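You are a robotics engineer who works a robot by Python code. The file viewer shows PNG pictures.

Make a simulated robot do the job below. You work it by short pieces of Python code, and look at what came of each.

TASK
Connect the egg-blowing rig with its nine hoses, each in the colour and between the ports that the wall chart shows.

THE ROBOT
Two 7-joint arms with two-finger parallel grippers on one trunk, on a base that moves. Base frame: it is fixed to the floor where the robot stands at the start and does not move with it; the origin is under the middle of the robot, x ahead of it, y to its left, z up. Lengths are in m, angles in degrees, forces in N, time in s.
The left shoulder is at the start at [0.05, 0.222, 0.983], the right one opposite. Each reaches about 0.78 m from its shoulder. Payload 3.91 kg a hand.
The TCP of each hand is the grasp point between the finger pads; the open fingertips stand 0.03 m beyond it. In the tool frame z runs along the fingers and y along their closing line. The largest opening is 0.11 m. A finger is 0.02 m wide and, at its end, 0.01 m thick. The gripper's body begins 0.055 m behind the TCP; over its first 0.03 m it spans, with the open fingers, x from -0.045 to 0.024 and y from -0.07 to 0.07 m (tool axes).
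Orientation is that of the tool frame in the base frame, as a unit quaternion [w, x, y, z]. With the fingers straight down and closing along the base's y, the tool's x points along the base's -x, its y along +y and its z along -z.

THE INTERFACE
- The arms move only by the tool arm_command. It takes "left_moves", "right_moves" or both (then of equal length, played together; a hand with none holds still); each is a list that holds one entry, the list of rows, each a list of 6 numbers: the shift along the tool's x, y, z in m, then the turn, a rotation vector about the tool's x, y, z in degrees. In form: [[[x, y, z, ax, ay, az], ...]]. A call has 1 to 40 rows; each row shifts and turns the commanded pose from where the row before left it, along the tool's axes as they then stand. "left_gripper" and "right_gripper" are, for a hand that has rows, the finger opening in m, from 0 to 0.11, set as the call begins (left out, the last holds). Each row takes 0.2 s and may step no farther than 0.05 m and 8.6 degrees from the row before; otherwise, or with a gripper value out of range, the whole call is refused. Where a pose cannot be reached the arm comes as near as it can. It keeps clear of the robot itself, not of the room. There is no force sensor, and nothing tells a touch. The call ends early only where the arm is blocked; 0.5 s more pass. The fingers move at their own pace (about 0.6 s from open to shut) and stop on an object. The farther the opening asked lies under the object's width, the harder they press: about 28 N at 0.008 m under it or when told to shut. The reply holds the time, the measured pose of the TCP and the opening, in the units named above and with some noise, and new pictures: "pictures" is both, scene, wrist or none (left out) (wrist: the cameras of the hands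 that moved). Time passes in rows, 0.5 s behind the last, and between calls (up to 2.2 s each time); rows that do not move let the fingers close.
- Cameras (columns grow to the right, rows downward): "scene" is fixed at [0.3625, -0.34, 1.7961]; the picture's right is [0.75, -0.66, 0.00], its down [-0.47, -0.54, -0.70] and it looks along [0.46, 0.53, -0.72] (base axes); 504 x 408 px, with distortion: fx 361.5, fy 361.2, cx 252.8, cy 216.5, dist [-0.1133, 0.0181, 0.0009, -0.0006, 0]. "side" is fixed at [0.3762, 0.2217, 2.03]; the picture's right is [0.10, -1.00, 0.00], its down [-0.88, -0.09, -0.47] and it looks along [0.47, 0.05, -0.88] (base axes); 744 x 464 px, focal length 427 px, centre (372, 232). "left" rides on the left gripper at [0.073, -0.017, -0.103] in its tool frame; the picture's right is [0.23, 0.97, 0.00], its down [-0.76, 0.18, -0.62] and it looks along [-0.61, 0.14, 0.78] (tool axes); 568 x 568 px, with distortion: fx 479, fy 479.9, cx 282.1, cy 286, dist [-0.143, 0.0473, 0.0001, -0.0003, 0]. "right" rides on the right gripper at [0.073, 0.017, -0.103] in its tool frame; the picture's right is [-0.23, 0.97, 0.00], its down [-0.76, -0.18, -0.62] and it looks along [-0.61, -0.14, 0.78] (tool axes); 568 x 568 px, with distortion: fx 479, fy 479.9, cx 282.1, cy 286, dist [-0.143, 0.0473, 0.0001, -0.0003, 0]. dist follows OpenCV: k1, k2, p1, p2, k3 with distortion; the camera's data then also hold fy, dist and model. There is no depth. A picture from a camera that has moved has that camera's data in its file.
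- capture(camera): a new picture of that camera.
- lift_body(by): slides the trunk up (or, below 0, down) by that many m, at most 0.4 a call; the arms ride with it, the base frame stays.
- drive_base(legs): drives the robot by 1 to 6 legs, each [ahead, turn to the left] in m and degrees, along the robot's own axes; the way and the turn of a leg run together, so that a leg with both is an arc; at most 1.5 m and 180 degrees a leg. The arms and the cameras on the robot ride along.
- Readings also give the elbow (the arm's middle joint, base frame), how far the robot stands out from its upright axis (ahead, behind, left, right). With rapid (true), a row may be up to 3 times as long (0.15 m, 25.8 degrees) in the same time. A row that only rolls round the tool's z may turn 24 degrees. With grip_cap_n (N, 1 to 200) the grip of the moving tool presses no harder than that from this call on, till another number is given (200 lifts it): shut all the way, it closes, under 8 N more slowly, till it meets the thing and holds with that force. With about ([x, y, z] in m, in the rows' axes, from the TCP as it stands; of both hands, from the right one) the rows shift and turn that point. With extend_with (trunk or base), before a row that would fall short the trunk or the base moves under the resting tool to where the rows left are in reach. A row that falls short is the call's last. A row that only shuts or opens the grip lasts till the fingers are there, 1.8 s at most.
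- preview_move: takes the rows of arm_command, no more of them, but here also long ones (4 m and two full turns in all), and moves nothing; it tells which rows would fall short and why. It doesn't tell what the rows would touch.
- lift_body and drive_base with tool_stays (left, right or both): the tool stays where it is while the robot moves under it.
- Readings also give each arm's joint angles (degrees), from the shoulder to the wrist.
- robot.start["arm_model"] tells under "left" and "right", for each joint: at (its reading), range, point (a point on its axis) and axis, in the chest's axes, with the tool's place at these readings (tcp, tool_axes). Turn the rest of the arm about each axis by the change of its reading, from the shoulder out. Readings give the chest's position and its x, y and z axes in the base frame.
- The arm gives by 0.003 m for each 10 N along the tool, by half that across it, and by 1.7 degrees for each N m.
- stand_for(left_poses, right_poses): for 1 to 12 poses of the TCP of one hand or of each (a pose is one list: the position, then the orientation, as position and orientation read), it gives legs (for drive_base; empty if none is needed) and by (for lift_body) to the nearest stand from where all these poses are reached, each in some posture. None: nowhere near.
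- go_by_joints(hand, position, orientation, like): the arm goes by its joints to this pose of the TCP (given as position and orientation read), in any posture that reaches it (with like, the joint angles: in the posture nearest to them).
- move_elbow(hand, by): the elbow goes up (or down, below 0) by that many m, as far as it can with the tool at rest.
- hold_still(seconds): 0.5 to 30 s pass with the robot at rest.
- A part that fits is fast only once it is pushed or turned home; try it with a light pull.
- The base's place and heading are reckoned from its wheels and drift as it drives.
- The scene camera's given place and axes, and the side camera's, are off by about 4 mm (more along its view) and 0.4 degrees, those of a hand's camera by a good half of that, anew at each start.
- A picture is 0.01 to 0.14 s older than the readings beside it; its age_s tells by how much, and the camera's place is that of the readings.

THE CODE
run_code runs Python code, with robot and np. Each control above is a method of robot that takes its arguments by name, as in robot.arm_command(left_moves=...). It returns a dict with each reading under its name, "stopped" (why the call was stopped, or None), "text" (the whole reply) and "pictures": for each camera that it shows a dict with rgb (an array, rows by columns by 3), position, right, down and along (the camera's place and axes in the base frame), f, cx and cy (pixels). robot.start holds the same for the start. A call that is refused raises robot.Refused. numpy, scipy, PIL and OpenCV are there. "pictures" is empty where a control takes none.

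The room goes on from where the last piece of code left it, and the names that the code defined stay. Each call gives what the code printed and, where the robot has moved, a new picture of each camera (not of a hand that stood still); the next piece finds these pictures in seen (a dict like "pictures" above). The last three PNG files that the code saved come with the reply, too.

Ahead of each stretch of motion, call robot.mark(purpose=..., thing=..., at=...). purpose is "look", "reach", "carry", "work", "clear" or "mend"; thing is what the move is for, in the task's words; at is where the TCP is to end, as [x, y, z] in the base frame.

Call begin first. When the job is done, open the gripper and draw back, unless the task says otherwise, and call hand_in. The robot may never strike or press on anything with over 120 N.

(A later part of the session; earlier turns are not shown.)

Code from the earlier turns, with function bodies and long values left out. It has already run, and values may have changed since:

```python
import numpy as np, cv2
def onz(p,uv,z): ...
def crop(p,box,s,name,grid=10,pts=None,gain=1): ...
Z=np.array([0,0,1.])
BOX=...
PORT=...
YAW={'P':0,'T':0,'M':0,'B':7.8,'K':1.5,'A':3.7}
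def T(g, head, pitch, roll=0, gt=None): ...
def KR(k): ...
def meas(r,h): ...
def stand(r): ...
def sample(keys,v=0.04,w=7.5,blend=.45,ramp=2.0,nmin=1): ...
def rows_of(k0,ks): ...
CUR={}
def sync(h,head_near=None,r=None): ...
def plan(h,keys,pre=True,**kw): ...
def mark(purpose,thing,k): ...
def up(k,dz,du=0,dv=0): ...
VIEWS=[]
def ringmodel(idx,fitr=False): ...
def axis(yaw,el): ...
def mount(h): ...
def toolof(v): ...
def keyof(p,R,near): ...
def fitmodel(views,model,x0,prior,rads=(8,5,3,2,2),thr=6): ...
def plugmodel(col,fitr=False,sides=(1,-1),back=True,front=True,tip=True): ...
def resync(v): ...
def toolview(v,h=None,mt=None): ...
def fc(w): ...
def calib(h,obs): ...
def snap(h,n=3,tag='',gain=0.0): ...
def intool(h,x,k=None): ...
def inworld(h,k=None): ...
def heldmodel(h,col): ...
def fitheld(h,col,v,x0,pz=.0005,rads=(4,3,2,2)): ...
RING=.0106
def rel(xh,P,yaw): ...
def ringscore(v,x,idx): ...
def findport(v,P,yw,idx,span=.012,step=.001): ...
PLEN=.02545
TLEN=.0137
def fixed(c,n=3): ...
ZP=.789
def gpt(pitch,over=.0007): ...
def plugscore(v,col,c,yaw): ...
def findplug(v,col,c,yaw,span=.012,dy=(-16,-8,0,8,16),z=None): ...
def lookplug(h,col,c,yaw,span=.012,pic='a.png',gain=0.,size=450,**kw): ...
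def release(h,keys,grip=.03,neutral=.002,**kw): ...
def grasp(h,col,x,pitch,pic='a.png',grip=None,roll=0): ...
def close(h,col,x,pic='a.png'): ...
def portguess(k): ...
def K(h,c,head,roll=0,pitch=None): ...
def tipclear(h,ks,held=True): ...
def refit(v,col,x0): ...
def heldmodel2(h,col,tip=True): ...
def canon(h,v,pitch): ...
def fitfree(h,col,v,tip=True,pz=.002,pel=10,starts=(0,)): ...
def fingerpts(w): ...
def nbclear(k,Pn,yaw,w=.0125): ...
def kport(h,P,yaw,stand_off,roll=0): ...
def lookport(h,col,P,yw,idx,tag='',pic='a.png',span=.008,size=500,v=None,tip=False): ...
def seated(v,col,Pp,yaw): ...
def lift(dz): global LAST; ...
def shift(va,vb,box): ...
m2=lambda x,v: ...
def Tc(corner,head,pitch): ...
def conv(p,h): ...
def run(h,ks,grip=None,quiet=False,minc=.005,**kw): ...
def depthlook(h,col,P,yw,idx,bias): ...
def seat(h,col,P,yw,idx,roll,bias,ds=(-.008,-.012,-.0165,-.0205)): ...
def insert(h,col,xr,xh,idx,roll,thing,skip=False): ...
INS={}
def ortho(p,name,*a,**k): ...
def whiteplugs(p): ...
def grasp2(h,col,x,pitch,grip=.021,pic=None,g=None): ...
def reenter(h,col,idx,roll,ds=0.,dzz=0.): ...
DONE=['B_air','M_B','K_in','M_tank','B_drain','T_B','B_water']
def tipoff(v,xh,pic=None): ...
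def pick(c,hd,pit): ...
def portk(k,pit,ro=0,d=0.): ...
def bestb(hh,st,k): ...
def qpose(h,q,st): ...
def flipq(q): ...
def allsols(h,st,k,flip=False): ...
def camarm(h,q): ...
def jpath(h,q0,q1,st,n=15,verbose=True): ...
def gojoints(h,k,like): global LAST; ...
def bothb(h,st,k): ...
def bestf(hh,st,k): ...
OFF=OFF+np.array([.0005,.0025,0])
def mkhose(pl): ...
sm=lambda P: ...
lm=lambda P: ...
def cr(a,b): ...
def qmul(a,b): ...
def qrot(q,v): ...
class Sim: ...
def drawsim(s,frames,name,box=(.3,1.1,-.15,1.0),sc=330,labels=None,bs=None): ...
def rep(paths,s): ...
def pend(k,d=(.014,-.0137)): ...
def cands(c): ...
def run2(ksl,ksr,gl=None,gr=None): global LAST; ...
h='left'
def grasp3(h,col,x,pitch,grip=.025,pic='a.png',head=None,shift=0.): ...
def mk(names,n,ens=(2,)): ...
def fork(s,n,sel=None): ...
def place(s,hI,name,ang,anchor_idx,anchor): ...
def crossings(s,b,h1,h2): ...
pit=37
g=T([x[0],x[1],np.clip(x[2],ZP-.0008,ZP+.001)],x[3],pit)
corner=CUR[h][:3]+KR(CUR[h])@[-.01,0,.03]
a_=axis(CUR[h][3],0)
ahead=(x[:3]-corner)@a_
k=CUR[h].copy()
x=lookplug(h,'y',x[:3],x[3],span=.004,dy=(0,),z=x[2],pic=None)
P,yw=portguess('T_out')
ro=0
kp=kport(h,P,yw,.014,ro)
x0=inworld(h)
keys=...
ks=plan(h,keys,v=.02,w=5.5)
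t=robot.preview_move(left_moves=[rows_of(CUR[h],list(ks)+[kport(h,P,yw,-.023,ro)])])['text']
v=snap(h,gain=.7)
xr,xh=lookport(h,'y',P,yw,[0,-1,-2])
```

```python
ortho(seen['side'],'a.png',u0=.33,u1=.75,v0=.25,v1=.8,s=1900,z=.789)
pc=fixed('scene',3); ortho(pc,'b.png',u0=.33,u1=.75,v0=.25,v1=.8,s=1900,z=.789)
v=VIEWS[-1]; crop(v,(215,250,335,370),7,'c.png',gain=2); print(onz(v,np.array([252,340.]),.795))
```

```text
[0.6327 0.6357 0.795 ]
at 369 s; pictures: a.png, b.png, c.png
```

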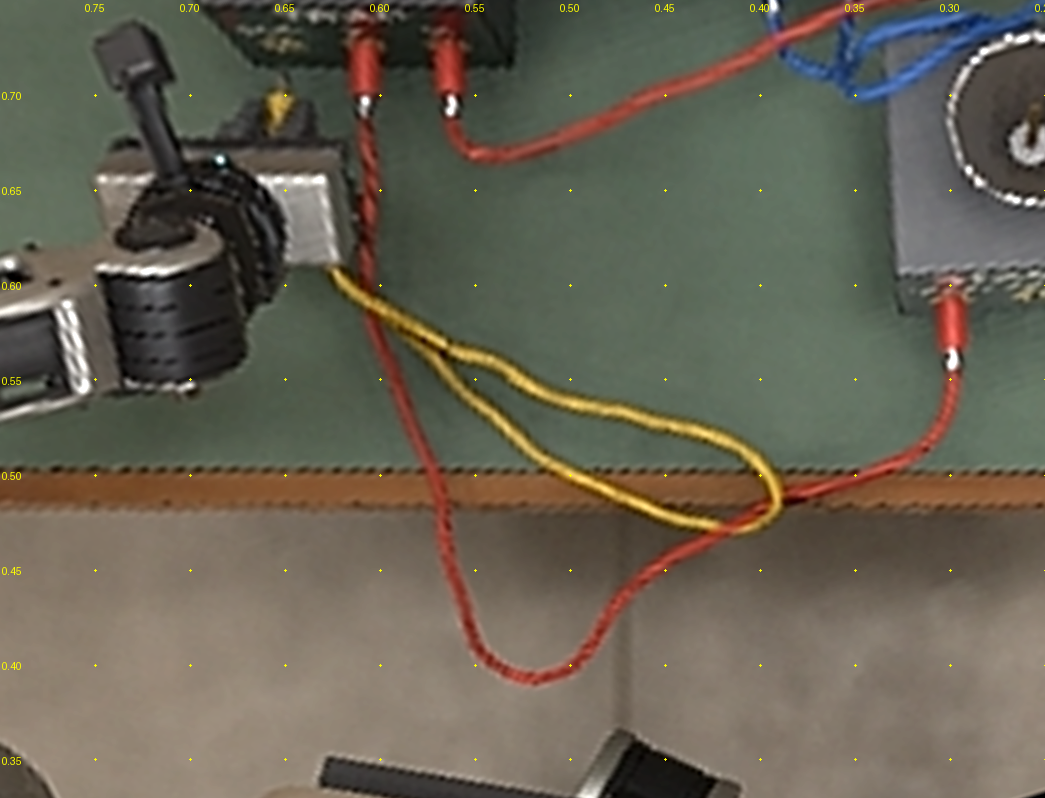

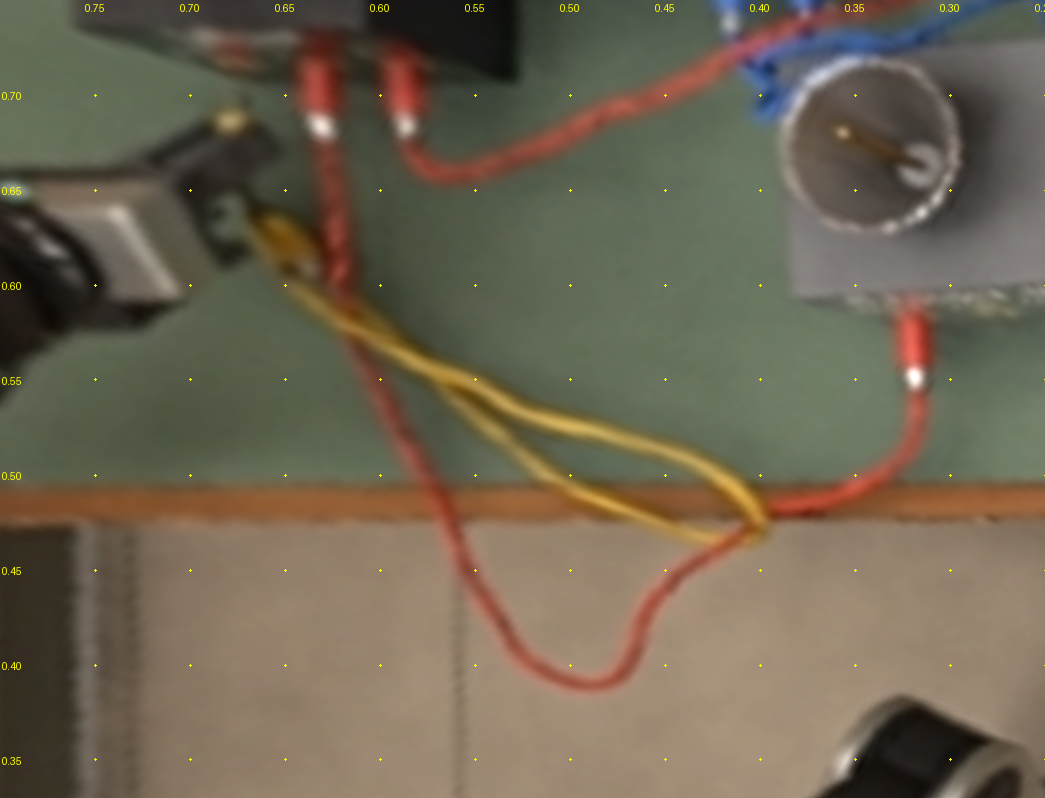

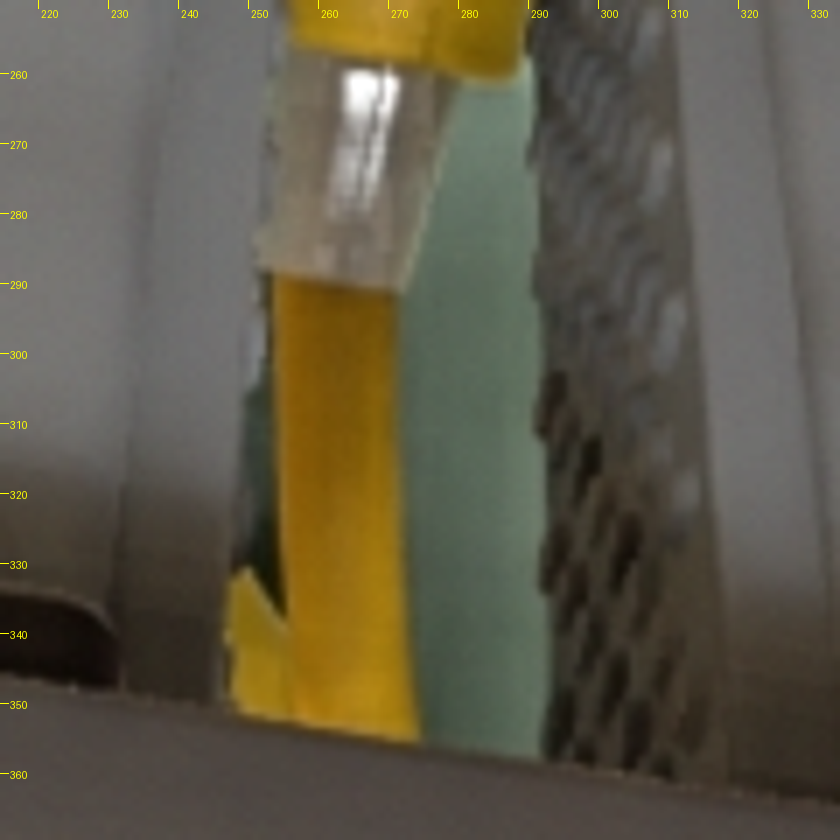

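```python
ok=insert(h,'y',xr,xh,[0,-1,-2],ro,'yellow hose plug into trap OUT')
```

```text
port [ 0.7158  0.6375  0.8231 -0.4584] (0.27, 93, 120) plug moved [-0. -0.  0.  0. -0.] (0.08, 32, 32) tip rel [-2.81 -0.66  0.46] yaw/el rel -0.3 -0.0 err [ 1.  -0.5 -0.4]
port [ 0.7172  0.6369  0.8219 -0.044 ] (0.29, 79, 120) plug moved [-0.   0.   0.  -0.1 -0. ] (0.15, 32, 32) tip rel [3.1  0.45 1.82] yaw/el rel -0.8 -0.0 err [-0.9  0.1  1.1]
depth 14.31 (coarse 12.8) [0.69 1.83] (0.79, 27, 120) slip -0.2 lag 6.0 err [-6.  -0.1  1.4]
depth 14.17 (coarse 12.8) [0.4  1.81] (0.88, 43, 120) slip -0.2 lag -2.8 err [ 1.4 -0.1  1.2]
HOLDS 14.31 14.17
at 374 s; pictures: scene, left, side, a.png
```

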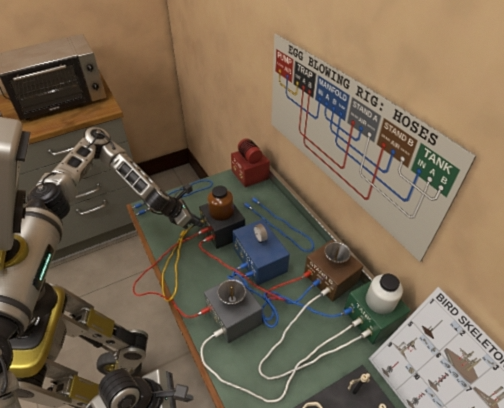

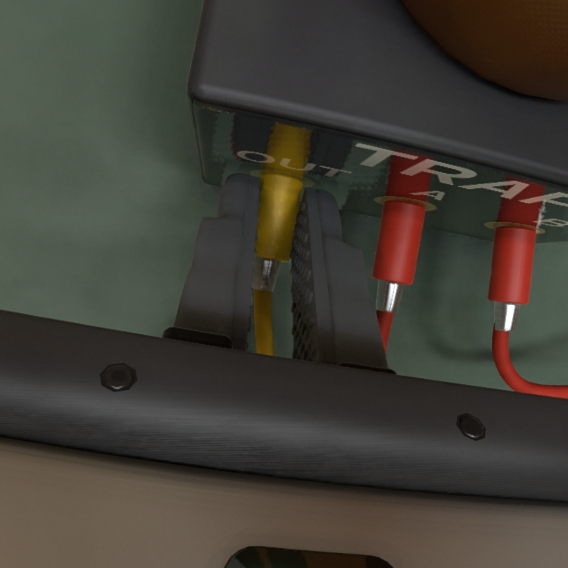

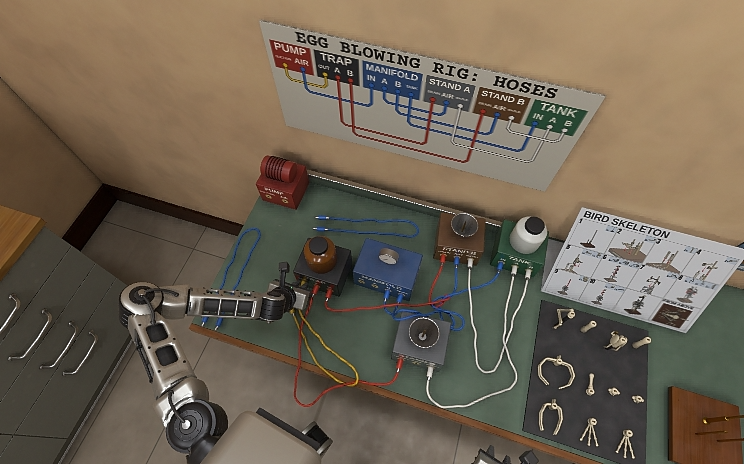

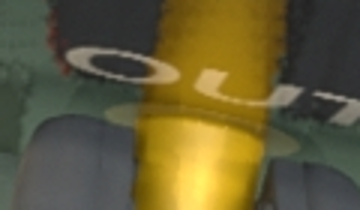

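```python
DONE.append('T_out')
crop(VIEWS[-1],(235,140,555,260),3.5,'c.png',gain=2)
ortho(seen['scene'],'b.png',u0=.5,u1=.75,v0=.5,v1=.8,s=2500,z=.789,step=.025)
pit=40; c=np.array([.643,.655,ZP]); g=T(c,45,pit); pre=up(g,.065,-.012,.002)
ks=release(h,[np.r_[.652,.642,.885,12,38,0],pre],v=.02,w=5.5); tipclear(h,ks[4:],False)
t=robot.preview_move(left_moves=[rows_of(CUR[h],list(ks)+[up(g,.03),g])])['text']; print(t); assert t.startswith('every')
mark('reach','other plug of the yellow hose',g)
r=run(h,ks,grip=.024)
v=snap(h,gain=.7); ortho(v,'a.png',u0=.55,u1=.75,v0=.55,v1=.75,s=4000,z=.789,step=.025)
```

```text
rows 14 hand (np.float64(0.033), 'T:body', 0) arm 0.103 margin 12 bad [] q [  74.   72.  -98.  129. -139.  102.  132.]
fingers/plug (0.019, 'T', 0)
every row is in reach
t=377.5 err mm [0.7 0.  2.8] deg [0.04 0.18 0.22] w=0.0235 q=[88.3, 70.1, -113.8, 129.0, -135.4, 99.4, 135.3] zc=1.1342 stop=None
at 378 s; pictures: scene, left, side, c.png, b.png, a.png
```

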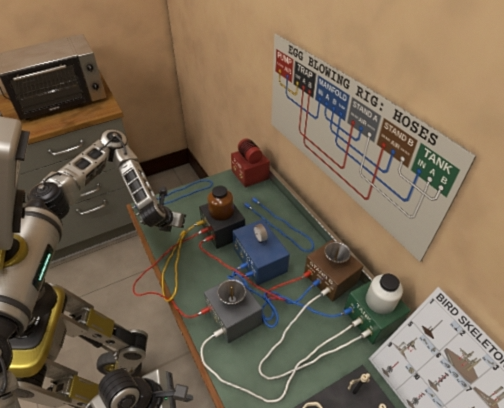

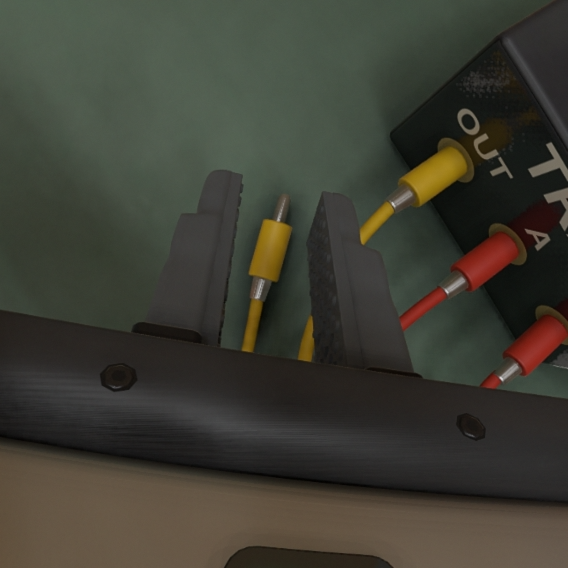

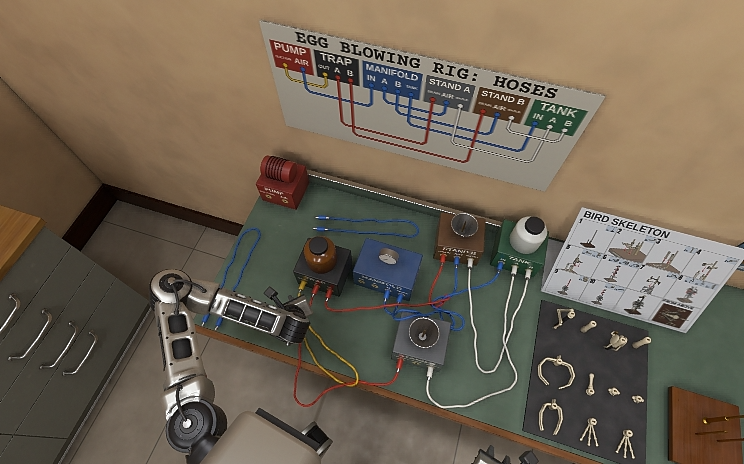

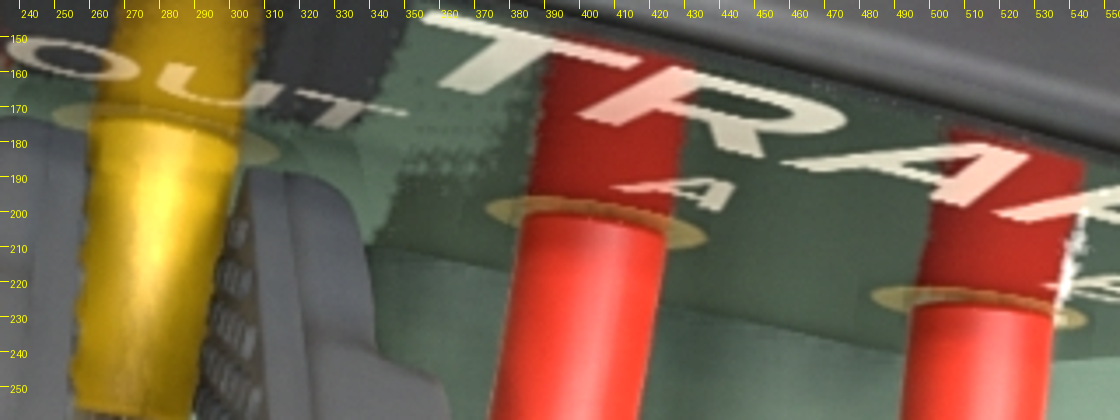

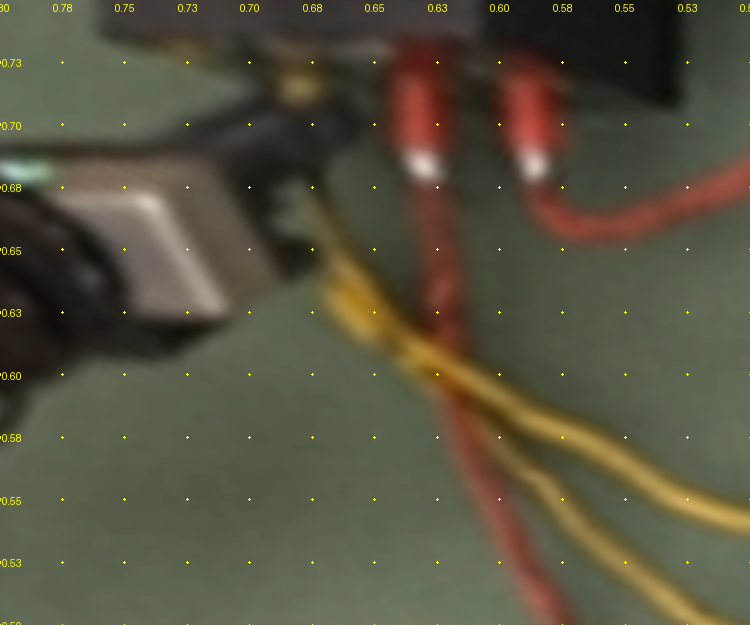

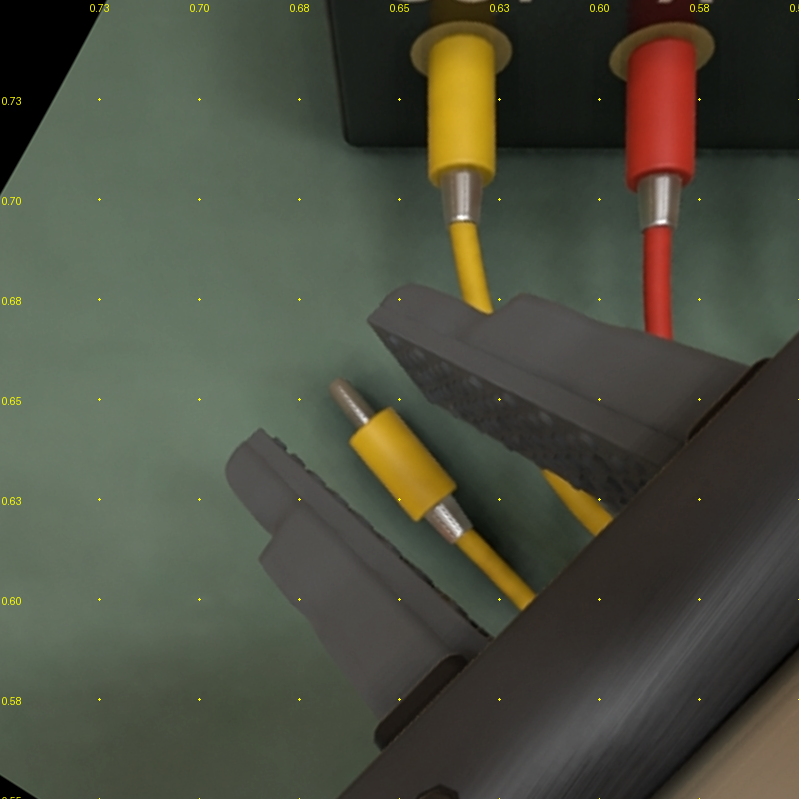

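```python
x=lookplug(h,'y',[.634,.649],40,span=.006,pic=None)
pit=42; g=T([x[0],x[1],ZP],x[3],pit); s_=np.cross(Z,axis(x[3],0))
k1=up(g,.04); k1[:3]+=s_*.008; k2=up(g,.017); k2[:3]+=s_*.002
ks=plan(h,[k1,k2],v=.016,w=4)
t=robot.preview_move(left_moves=[rows_of(CUR[h],list(ks)+[g])])['text']; assert t.startswith('every'),t
r=run(h,ks,grip=.02)
x=lookplug(h,'y',x[:3],x[3],span=.005,dy=(0,),gain=.5)
```

```text
plug [ 0.6338  0.6492  0.7889 39.9255] r 6.72 (0.03, 52, 52) above corner -58.6 err [ 0.3  0.   0.6  0.1 -0.   0. ]
rows 6 hand (np.float64(0.058), 'table:body', 5) arm 0.133 margin 15 bad [] q [  74.   67. -110.  126. -147.   96.  136.]
preview: every row is in reach
t=379.1 err mm [ 0.2 -0.  -1. ] deg [-0.02  0.13  0.03] w=0.0196 q=[81.6, 65.7, -118.9, 125.3, -145.6, 93.9, 138.8] zc=1.1365 stop=None
plug [ 0.6354  0.6495  0.7855 39.9878] r 6.94 (0.03, 50, 52) above corner -12.4 err [ 0.5  0.1 -0.3 -0.  -0.1  0.1]
at 379 s; pictures: scene, left, side, a.png
```

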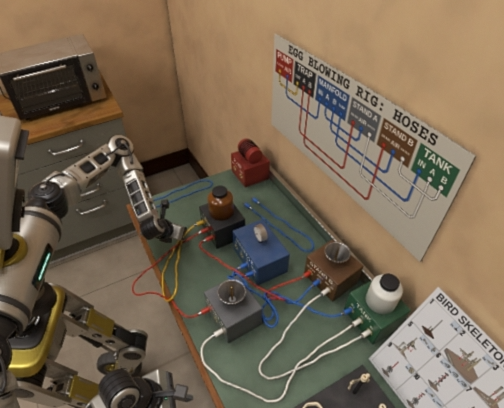

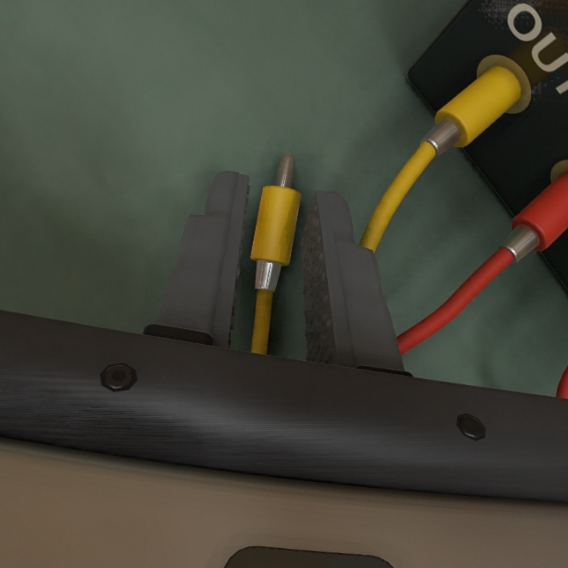

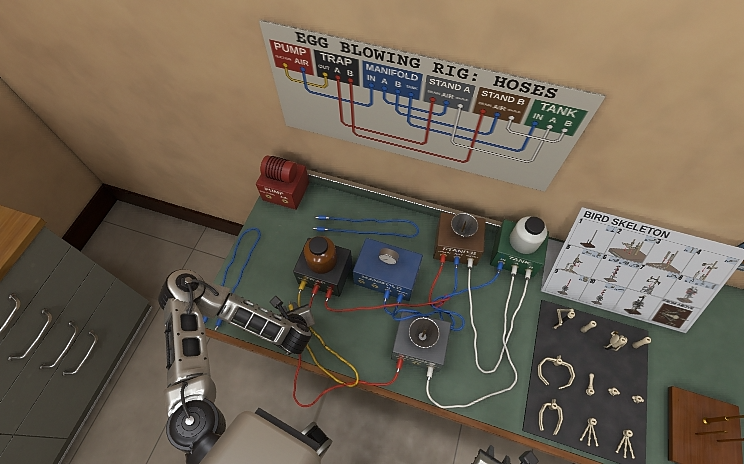

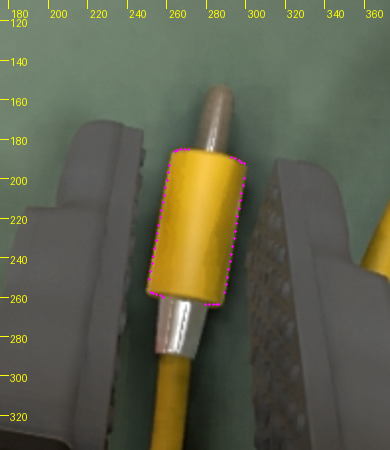

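```python
def atz(x,z=ZP):
    c=VIEWS[-1]['position']; y=np.array(x,float); y[:3]=c+(y[:3]-c)*(z-c[2])/(y[2]-c[2]); return y
xx=atz(x); g=T(xx[:3],xx[3],pit); g[:3]-=axis(xx[3],0)*.0005
r=run(h,sample([CUR[h],g],v=.012,w=4,ramp=1))
x=lookplug(h,'y',xx[:3],xx[3],span=.004,dy=(0,))
ez=VIEWS[-1]['err'][2]; x=atz(x,.5*x[2]+.5*(ZP-ez)); corner=CUR[h][:3]+KR(CUR[h])@[-.01,0,.03]; print(x[:3]-corner,(x[:3]-corner)@axis(x[3],0))
if ez<.003: close(h,'y',x,'a.png')
```

```text
t=380.1 err mm [ 1.   0.8 -0.7] deg [-0.01  0.37  0.03] w=0.0196 q=[79.1, 63.8, -119.3, 122.6, -146.9, 92.3, 140.3] zc=1.1365 stop=None
plug [ 0.6353  0.6491  0.7874 40.0541] r 6.91 (0.03, 49, 52) above corner 6.4 err [ 0.4  0.9 -1.2 -0.  -0.3  0.2]
[0.0045 0.0031 0.0078] 0.005441018707900471
t=380.6 err mm [ 1.   0.9 -0.7] deg [-0.06  0.23 -0.02] w=0.0125 q=[79.1, 63.9, -119.3, 122.7, -147.0, 92.3, 140.3] zc=1.1365 stop=None
held (array([-0.0007, -0.0003,  0.0279]), array([ 0.7434, -0.0008,  0.6689])) (0.06, 31, 32) [-0.2  0.3  0.   0.   0. ]
at 381 s; pictures: scene, left, side, a.png
```

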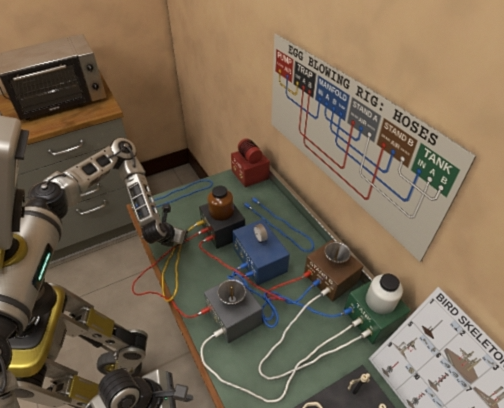

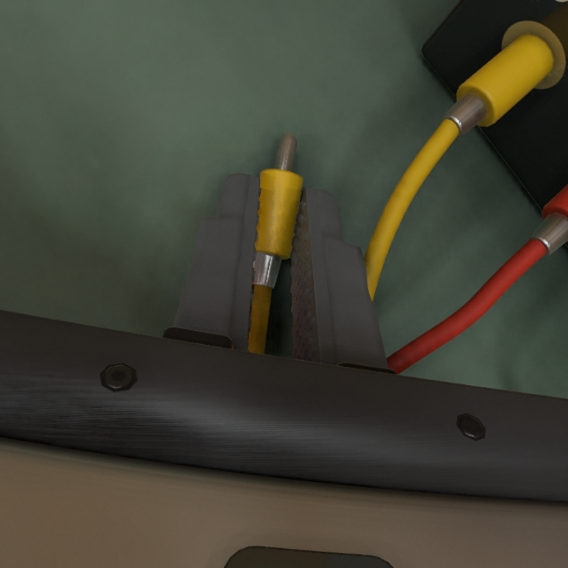

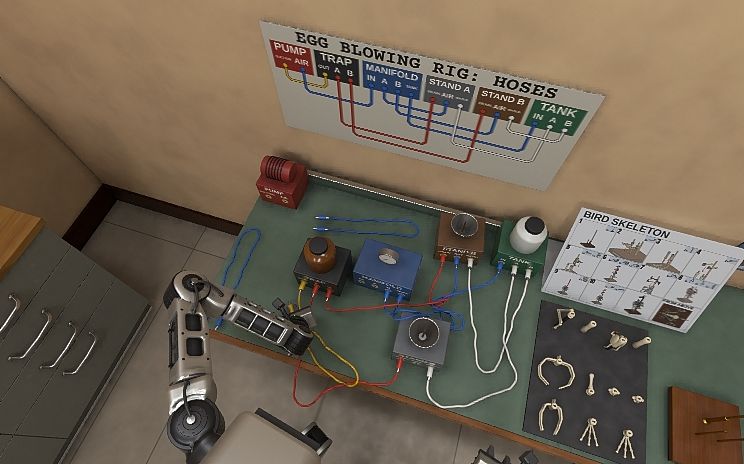

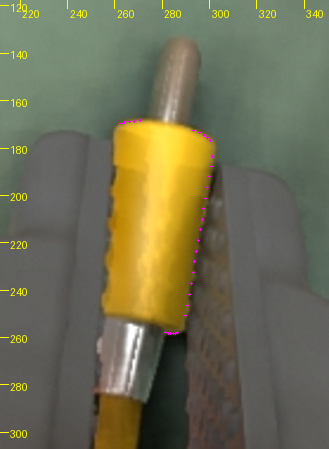

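```python
P,yw=portguess('P_suc'); ro=0; kp=kport(h,P,yw,.016,ro); x0=inworld(h)
keys=[K(h,[.641,.662,.797],42),K(h,[.66,.725,.822],52),K(h,[.75,.795,.838],33)]
ks=plan(h,keys,v=.022,w=5); tipclear(h,ks)
t=robot.preview_move(left_moves=[rows_of(CUR[h],ks)])['text']; assert t.startswith('every'),t
mark('carry','yellow hose plug to pump SUCTION',kp)
r=run(h,ks)
ps=fixed('side',1); ortho(ps,'a.png',u0=.33,u1=1.0,v0=.22,v1=.98,s=1300,z=.789)
```

```text
rows 12 hand (np.float64(0.024), 'T:body', 7) arm 0.085 margin 17 bad [] q [  69.   88.  -95.  106. -145.   64.   99.]
preview: every row is in reach
fingers/plug (0.046, 'T', 2)
t=383.5 err mm [-0.5 -1.5  0.1] deg [-0.17  0.11 -0.13] w=0.0125 q=[85.1, 88.1, -111.5, 106.2, -144.7, 64.1, 99.8] zc=1.1365 stop=None
at 384 s; pictures: scene, left, side, a.png
```

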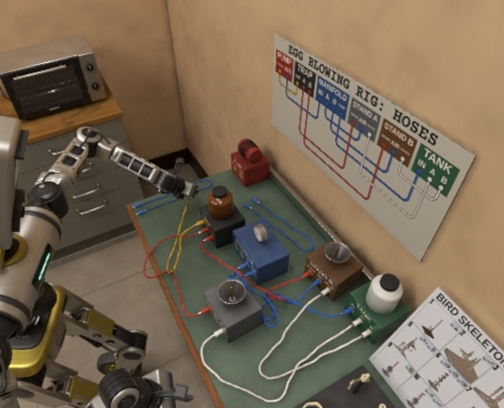

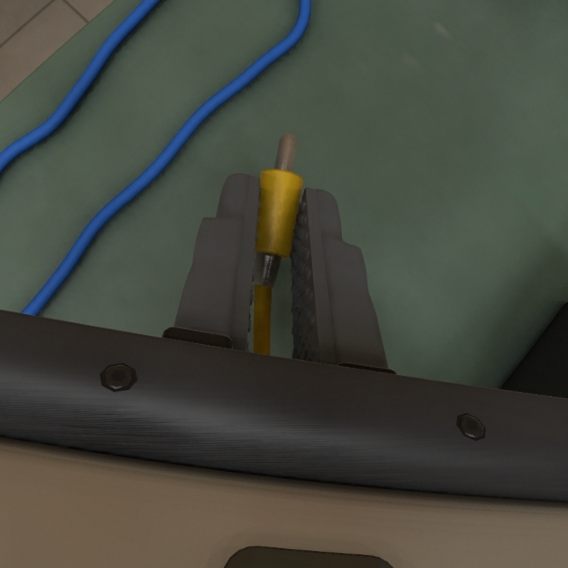

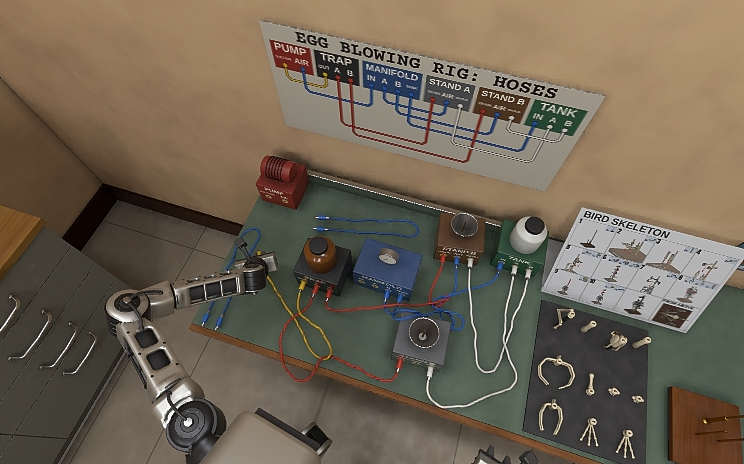

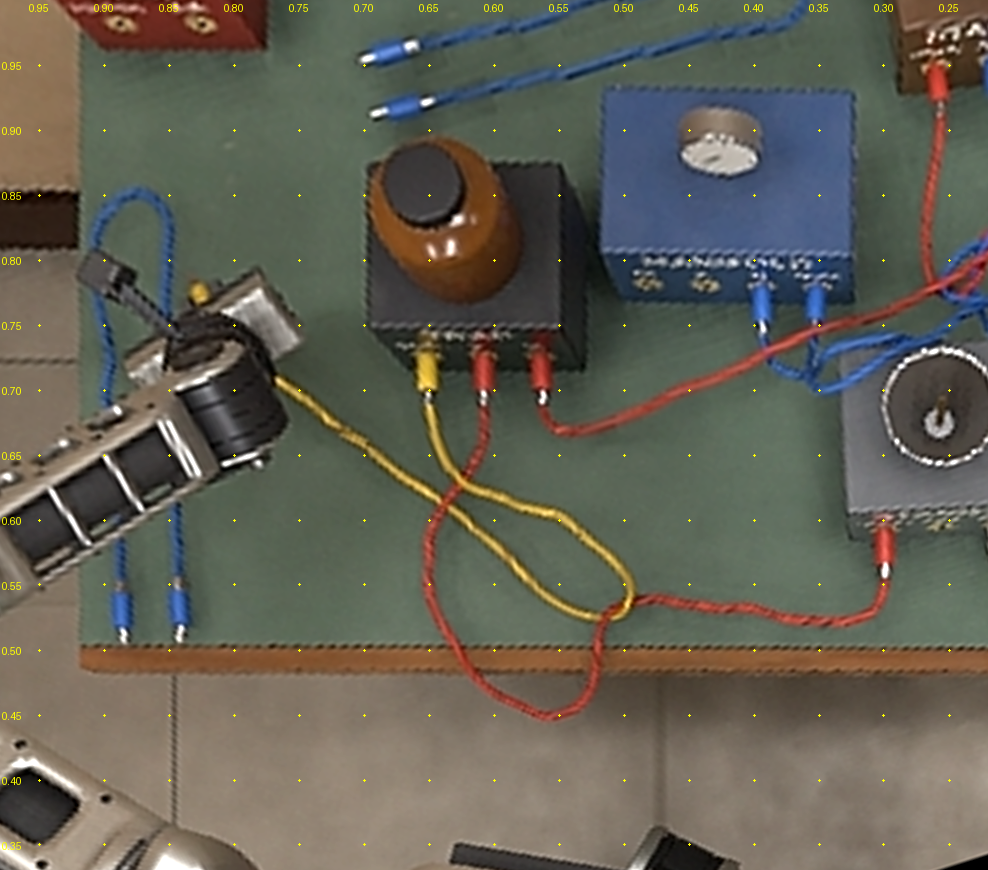

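```python
LAST=robot.lift_body(by=-.09,tool_stays='left'); print(stand(LAST),meas(LAST,h)[0]-CUR[h][:3],LAST['left_joint angles'],LAST['stopped'])
sync('right'); sync('left')
kp=kport(h,P,yw,.022,ro)
ks=plan(h,[K(h,[.85,.85,.838],10),kp],v=.02,w=5); tipclear(h,ks)
t=robot.preview_move(left_moves=[rows_of(CUR[h],list(ks)+[kport(h,P,yw,-.025,ro)])])['text']; assert t.startswith('every'),t
r=run(h,ks)
v=snap(h,gain=.7); print(v['err'])
ps=fixed('side',1); ortho(ps,'b.png',u0=.33,u1=1.0,v0=.22,v1=.98,s=1300,z=.789)
```

```text
(np.float64(0.13699680371810002), np.float64(0.4546200235042715), np.float64(-25.869454972908006), np.float64(1.0431)) [-0.0003  0.0002  0.0012] [102.1, 93.6, -109.8, 111.8, -135.6, 76.4, 85.1] None
rows 11 hand (np.float64(0.05), 'T:body', 0) arm 0.090 margin 29 bad [] q [ 81.  78. -91.  55. -89.  39.   5.]
preview: every row is in reach
fingers/plug (0.022, 'P', 10)
t=388.2 err mm [ 0.8 -1.1 -0.3] deg [ 0.3  -0.44  0.15] w=0.0125 q=[92.7, 77.5, -107.5, 55.8, -84.9, 35.8, 5.3] zc=1.0431 stop=None
[ 0.0005 -0.0012 -0.0005  0.1569  0.4651  0.2817]
at 388 s; pictures: scene, right, left, side, b.png
```

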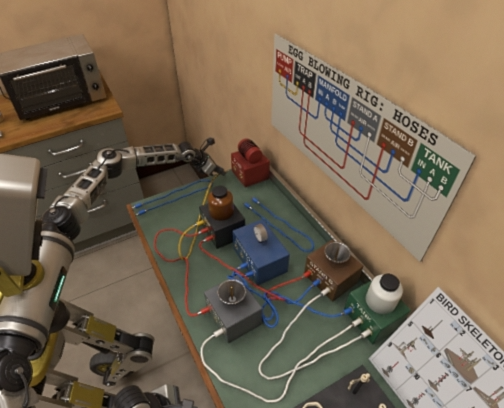

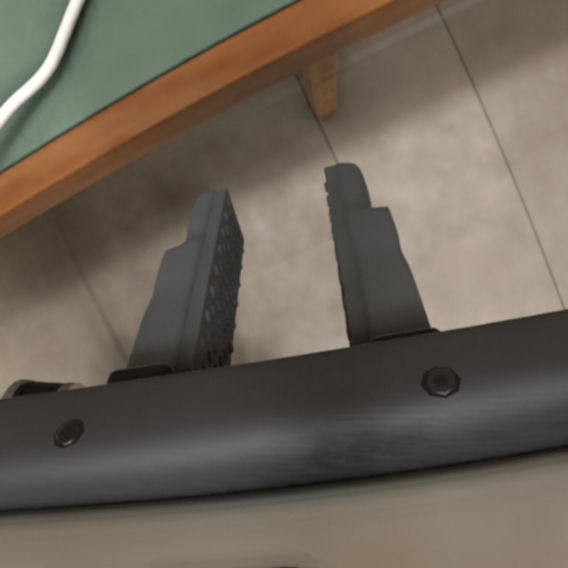

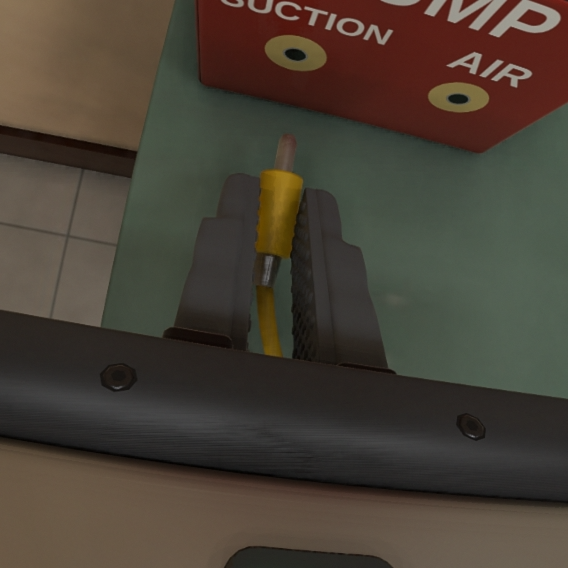

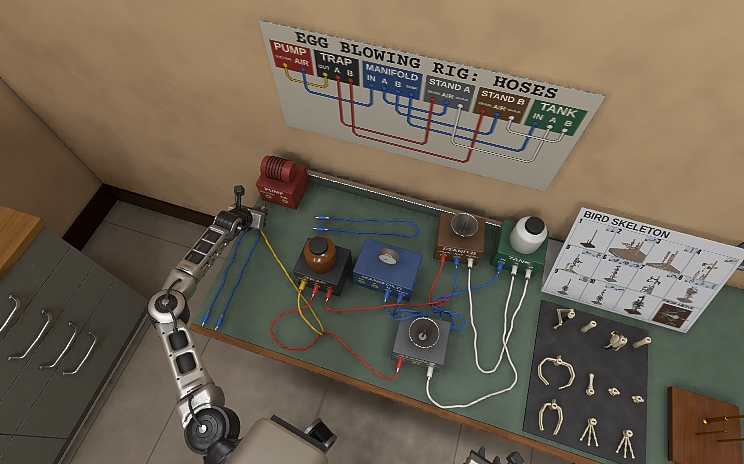

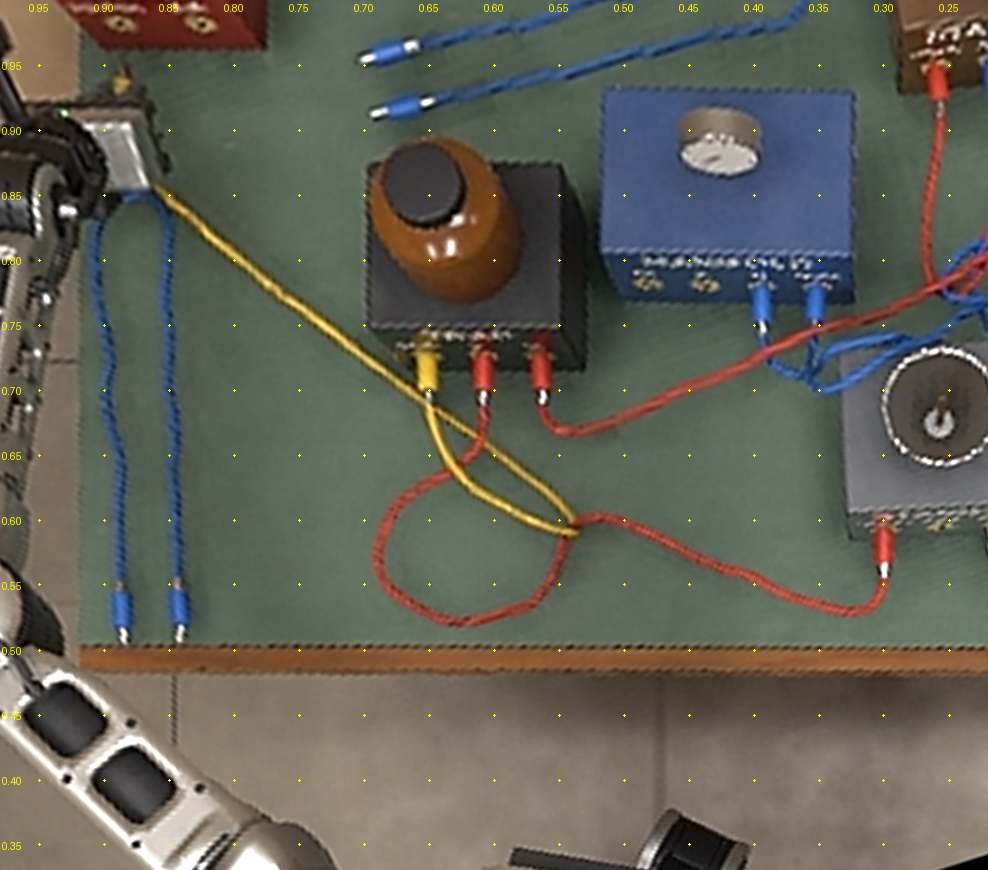

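```python
v=VIEWS[-1]
a=onz(v,np.array([296,54.]),.8235); b=onz(v,np.array([458,98.]),.8235); print(a,b,np.linalg.norm(a-b),np.degrees(np.arctan2(*(a-b)[1::-1]))-90)
ywp=np.degrees(np.arctan2(*(a-b)[1::-1]))-90
xx,e=fitmodel([v],ringmodel([0,-1],True),[*a,ywp,RING,np.linalg.norm(a-b)],[.01,.01,.01,5,.00002,.01],rads=(5,3,2,2)); print(xx,e,RING)
```

```text
[0.9631 0.8631 0.8235] [0.9628 0.8036 0.8235] 0.05951898007789619 -0.2839540401703573
[ 0.9632  0.8634  0.8233 -0.2572  0.0106  0.0597] (0.12, 80, 80) 0.0106
at 388 s; pictures: none, as the robot has not moved
```

```python
PSP=.0597/.042
PORT['P_suc'][:2]=xx[:2]-OFF[:2]; PORT['P_air'][:2]=xx[:2]-OFF[:2]-np.cross(Z,axis(xx[3],0))[:2]*.0597; YAW['P']=xx[3]
b_=list(BOX['P']); b_[0]+=.006; BOX['P']=tuple(b_)
P,yw=portguess('P_suc')
xr,xh=lookport(h,'y',P,yw,[0,-PSP]); print(tipoff(VIEWS[-1],xh))
t=robot.preview_move(left_moves=[rows_of(CUR[h],[kport(h,P,yw,d_,ro) for d_ in (.01,-.005,-.025)])])['text']; assert t.startswith('every'),t
ok=insert(h,'y',xr,xh,[0,-PSP],ro,'yellow hose plug into pump SUCTION')
```

```text
free fit [ 0.1 -0.2 -0.4  0.3  2.5] (0.04, 32, 32)
port [ 0.9632  0.8634  0.8234 -0.2521] (0.11, 80, 80) plug moved [-0.1 -0.1 -0.1  0.2  0. ] (0.24, 32, 32) tip rel [-29.23  -2.76  -0.11] yaw/el rel 0.5 0.4 err [ 0.2 -0.4 -0.2]
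(array([-0.03,  2.95]), np.float64(0.02))
port [ 0.9656  0.8628  0.8252 -0.5163] (0.15, 78, 80) plug moved [-0.   0.  -0.1 -0.2  0. ] (0.09, 32, 32) tip rel [-4.39  0.58 -1.2 ] yaw/el rel 0.1 0.0 err [-1.8 -0.6 -2.4]
  free fit [ 0.1  0.  -0.3 -0.   1.8] (0.07, 32, 32)
port [ 0.9654  0.8633  0.8252 -0.6329] (0.18, 76, 80) plug moved [ 0.   0.  -0.1 -0.2  0. ] (0.22, 32, 32) tip rel [-1.79 -0.61  0.48] yaw/el rel 0.2 0.0 err [-1.3  0.6 -1.8]
  free fit [ 0.   0.  -0.2 -0.1  1.5] (0.05, 32, 32)
port [ 0.9667  0.8631  0.8251 -0.4836] (0.2, 76, 80) plug moved [-0.   0.  -0.1 -0.2  0. ] (0.17, 32, 32) tip rel [3.13 0.14 0.66] yaw/el rel 0.0 0.0 err [-3.  -0.  -1.6]
depth 14.81 (coarse 13.4) [-0.22  0.69] (0.82, 37, 80) slip -0.2 lag 5.5 err [-8.2  0.8 -1.5]
depth 14.84 (coarse 13.6) [0.19 0.57] (0.52, 44, 80) slip -0.2 lag -3.5 err [ 1.9  0.1 -2. ]
HOLDS 14.81 14.84
at 393 s; pictures: scene, left, side, a.png
```

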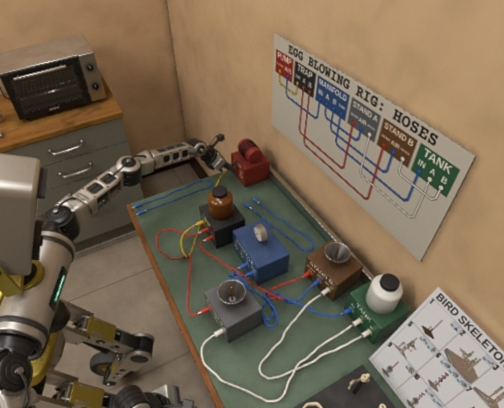

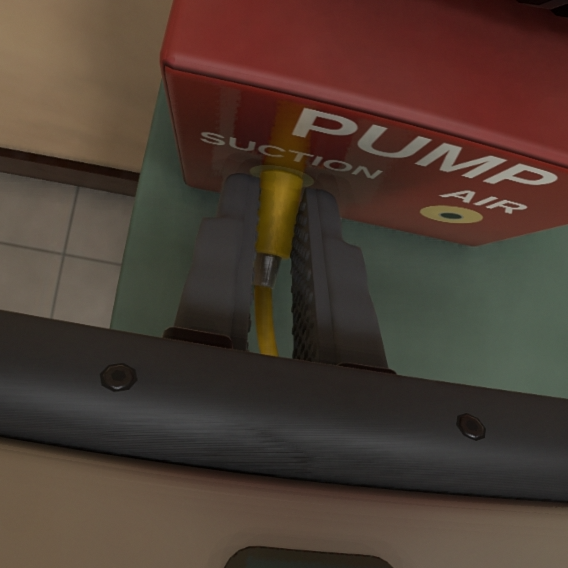

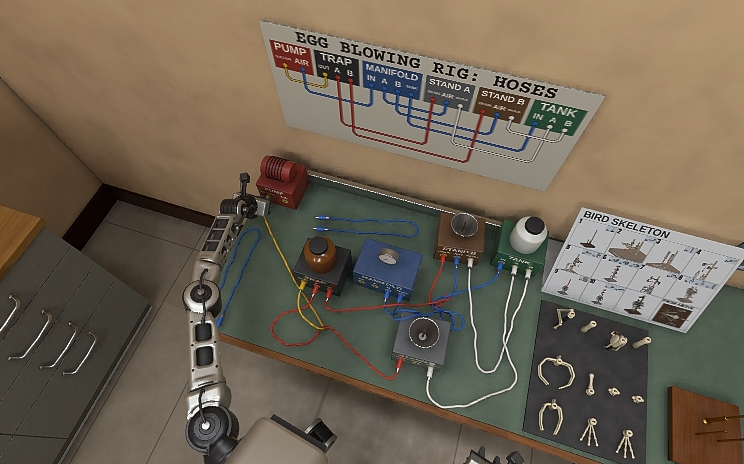

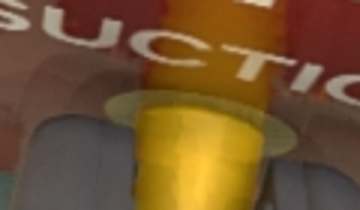

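```python
DONE.append('P_suc')
v=VIEWS[-1]; xh=inworld(h); n=axis(INS['yw'],0); tip=xh[:3]+n*(PLEN/2+TLEN)
xr,e=fitmodel([v],ringmodel([-PSP]),np.r_[tip-n*.0135-Z*.0006,INS['yw']],[.003,.001,.0003,.1],rads=(4,2,2)); print(rel(xh,xr[:3],xr[3]),e)
ortho(seen['side'],'a.png',u0=.45,u1=.98,v0=.22,v1=.92,s=1700,z=.80)
ortho(seen['scene'],'b.png',u0=.45,u1=.98,v0=.22,v1=.92,s=1700,z=.80)
```

```text
[13.56  0.27  0.57] (0.45, 37, 40)
at 393 s; pictures: a.png, b.png
```

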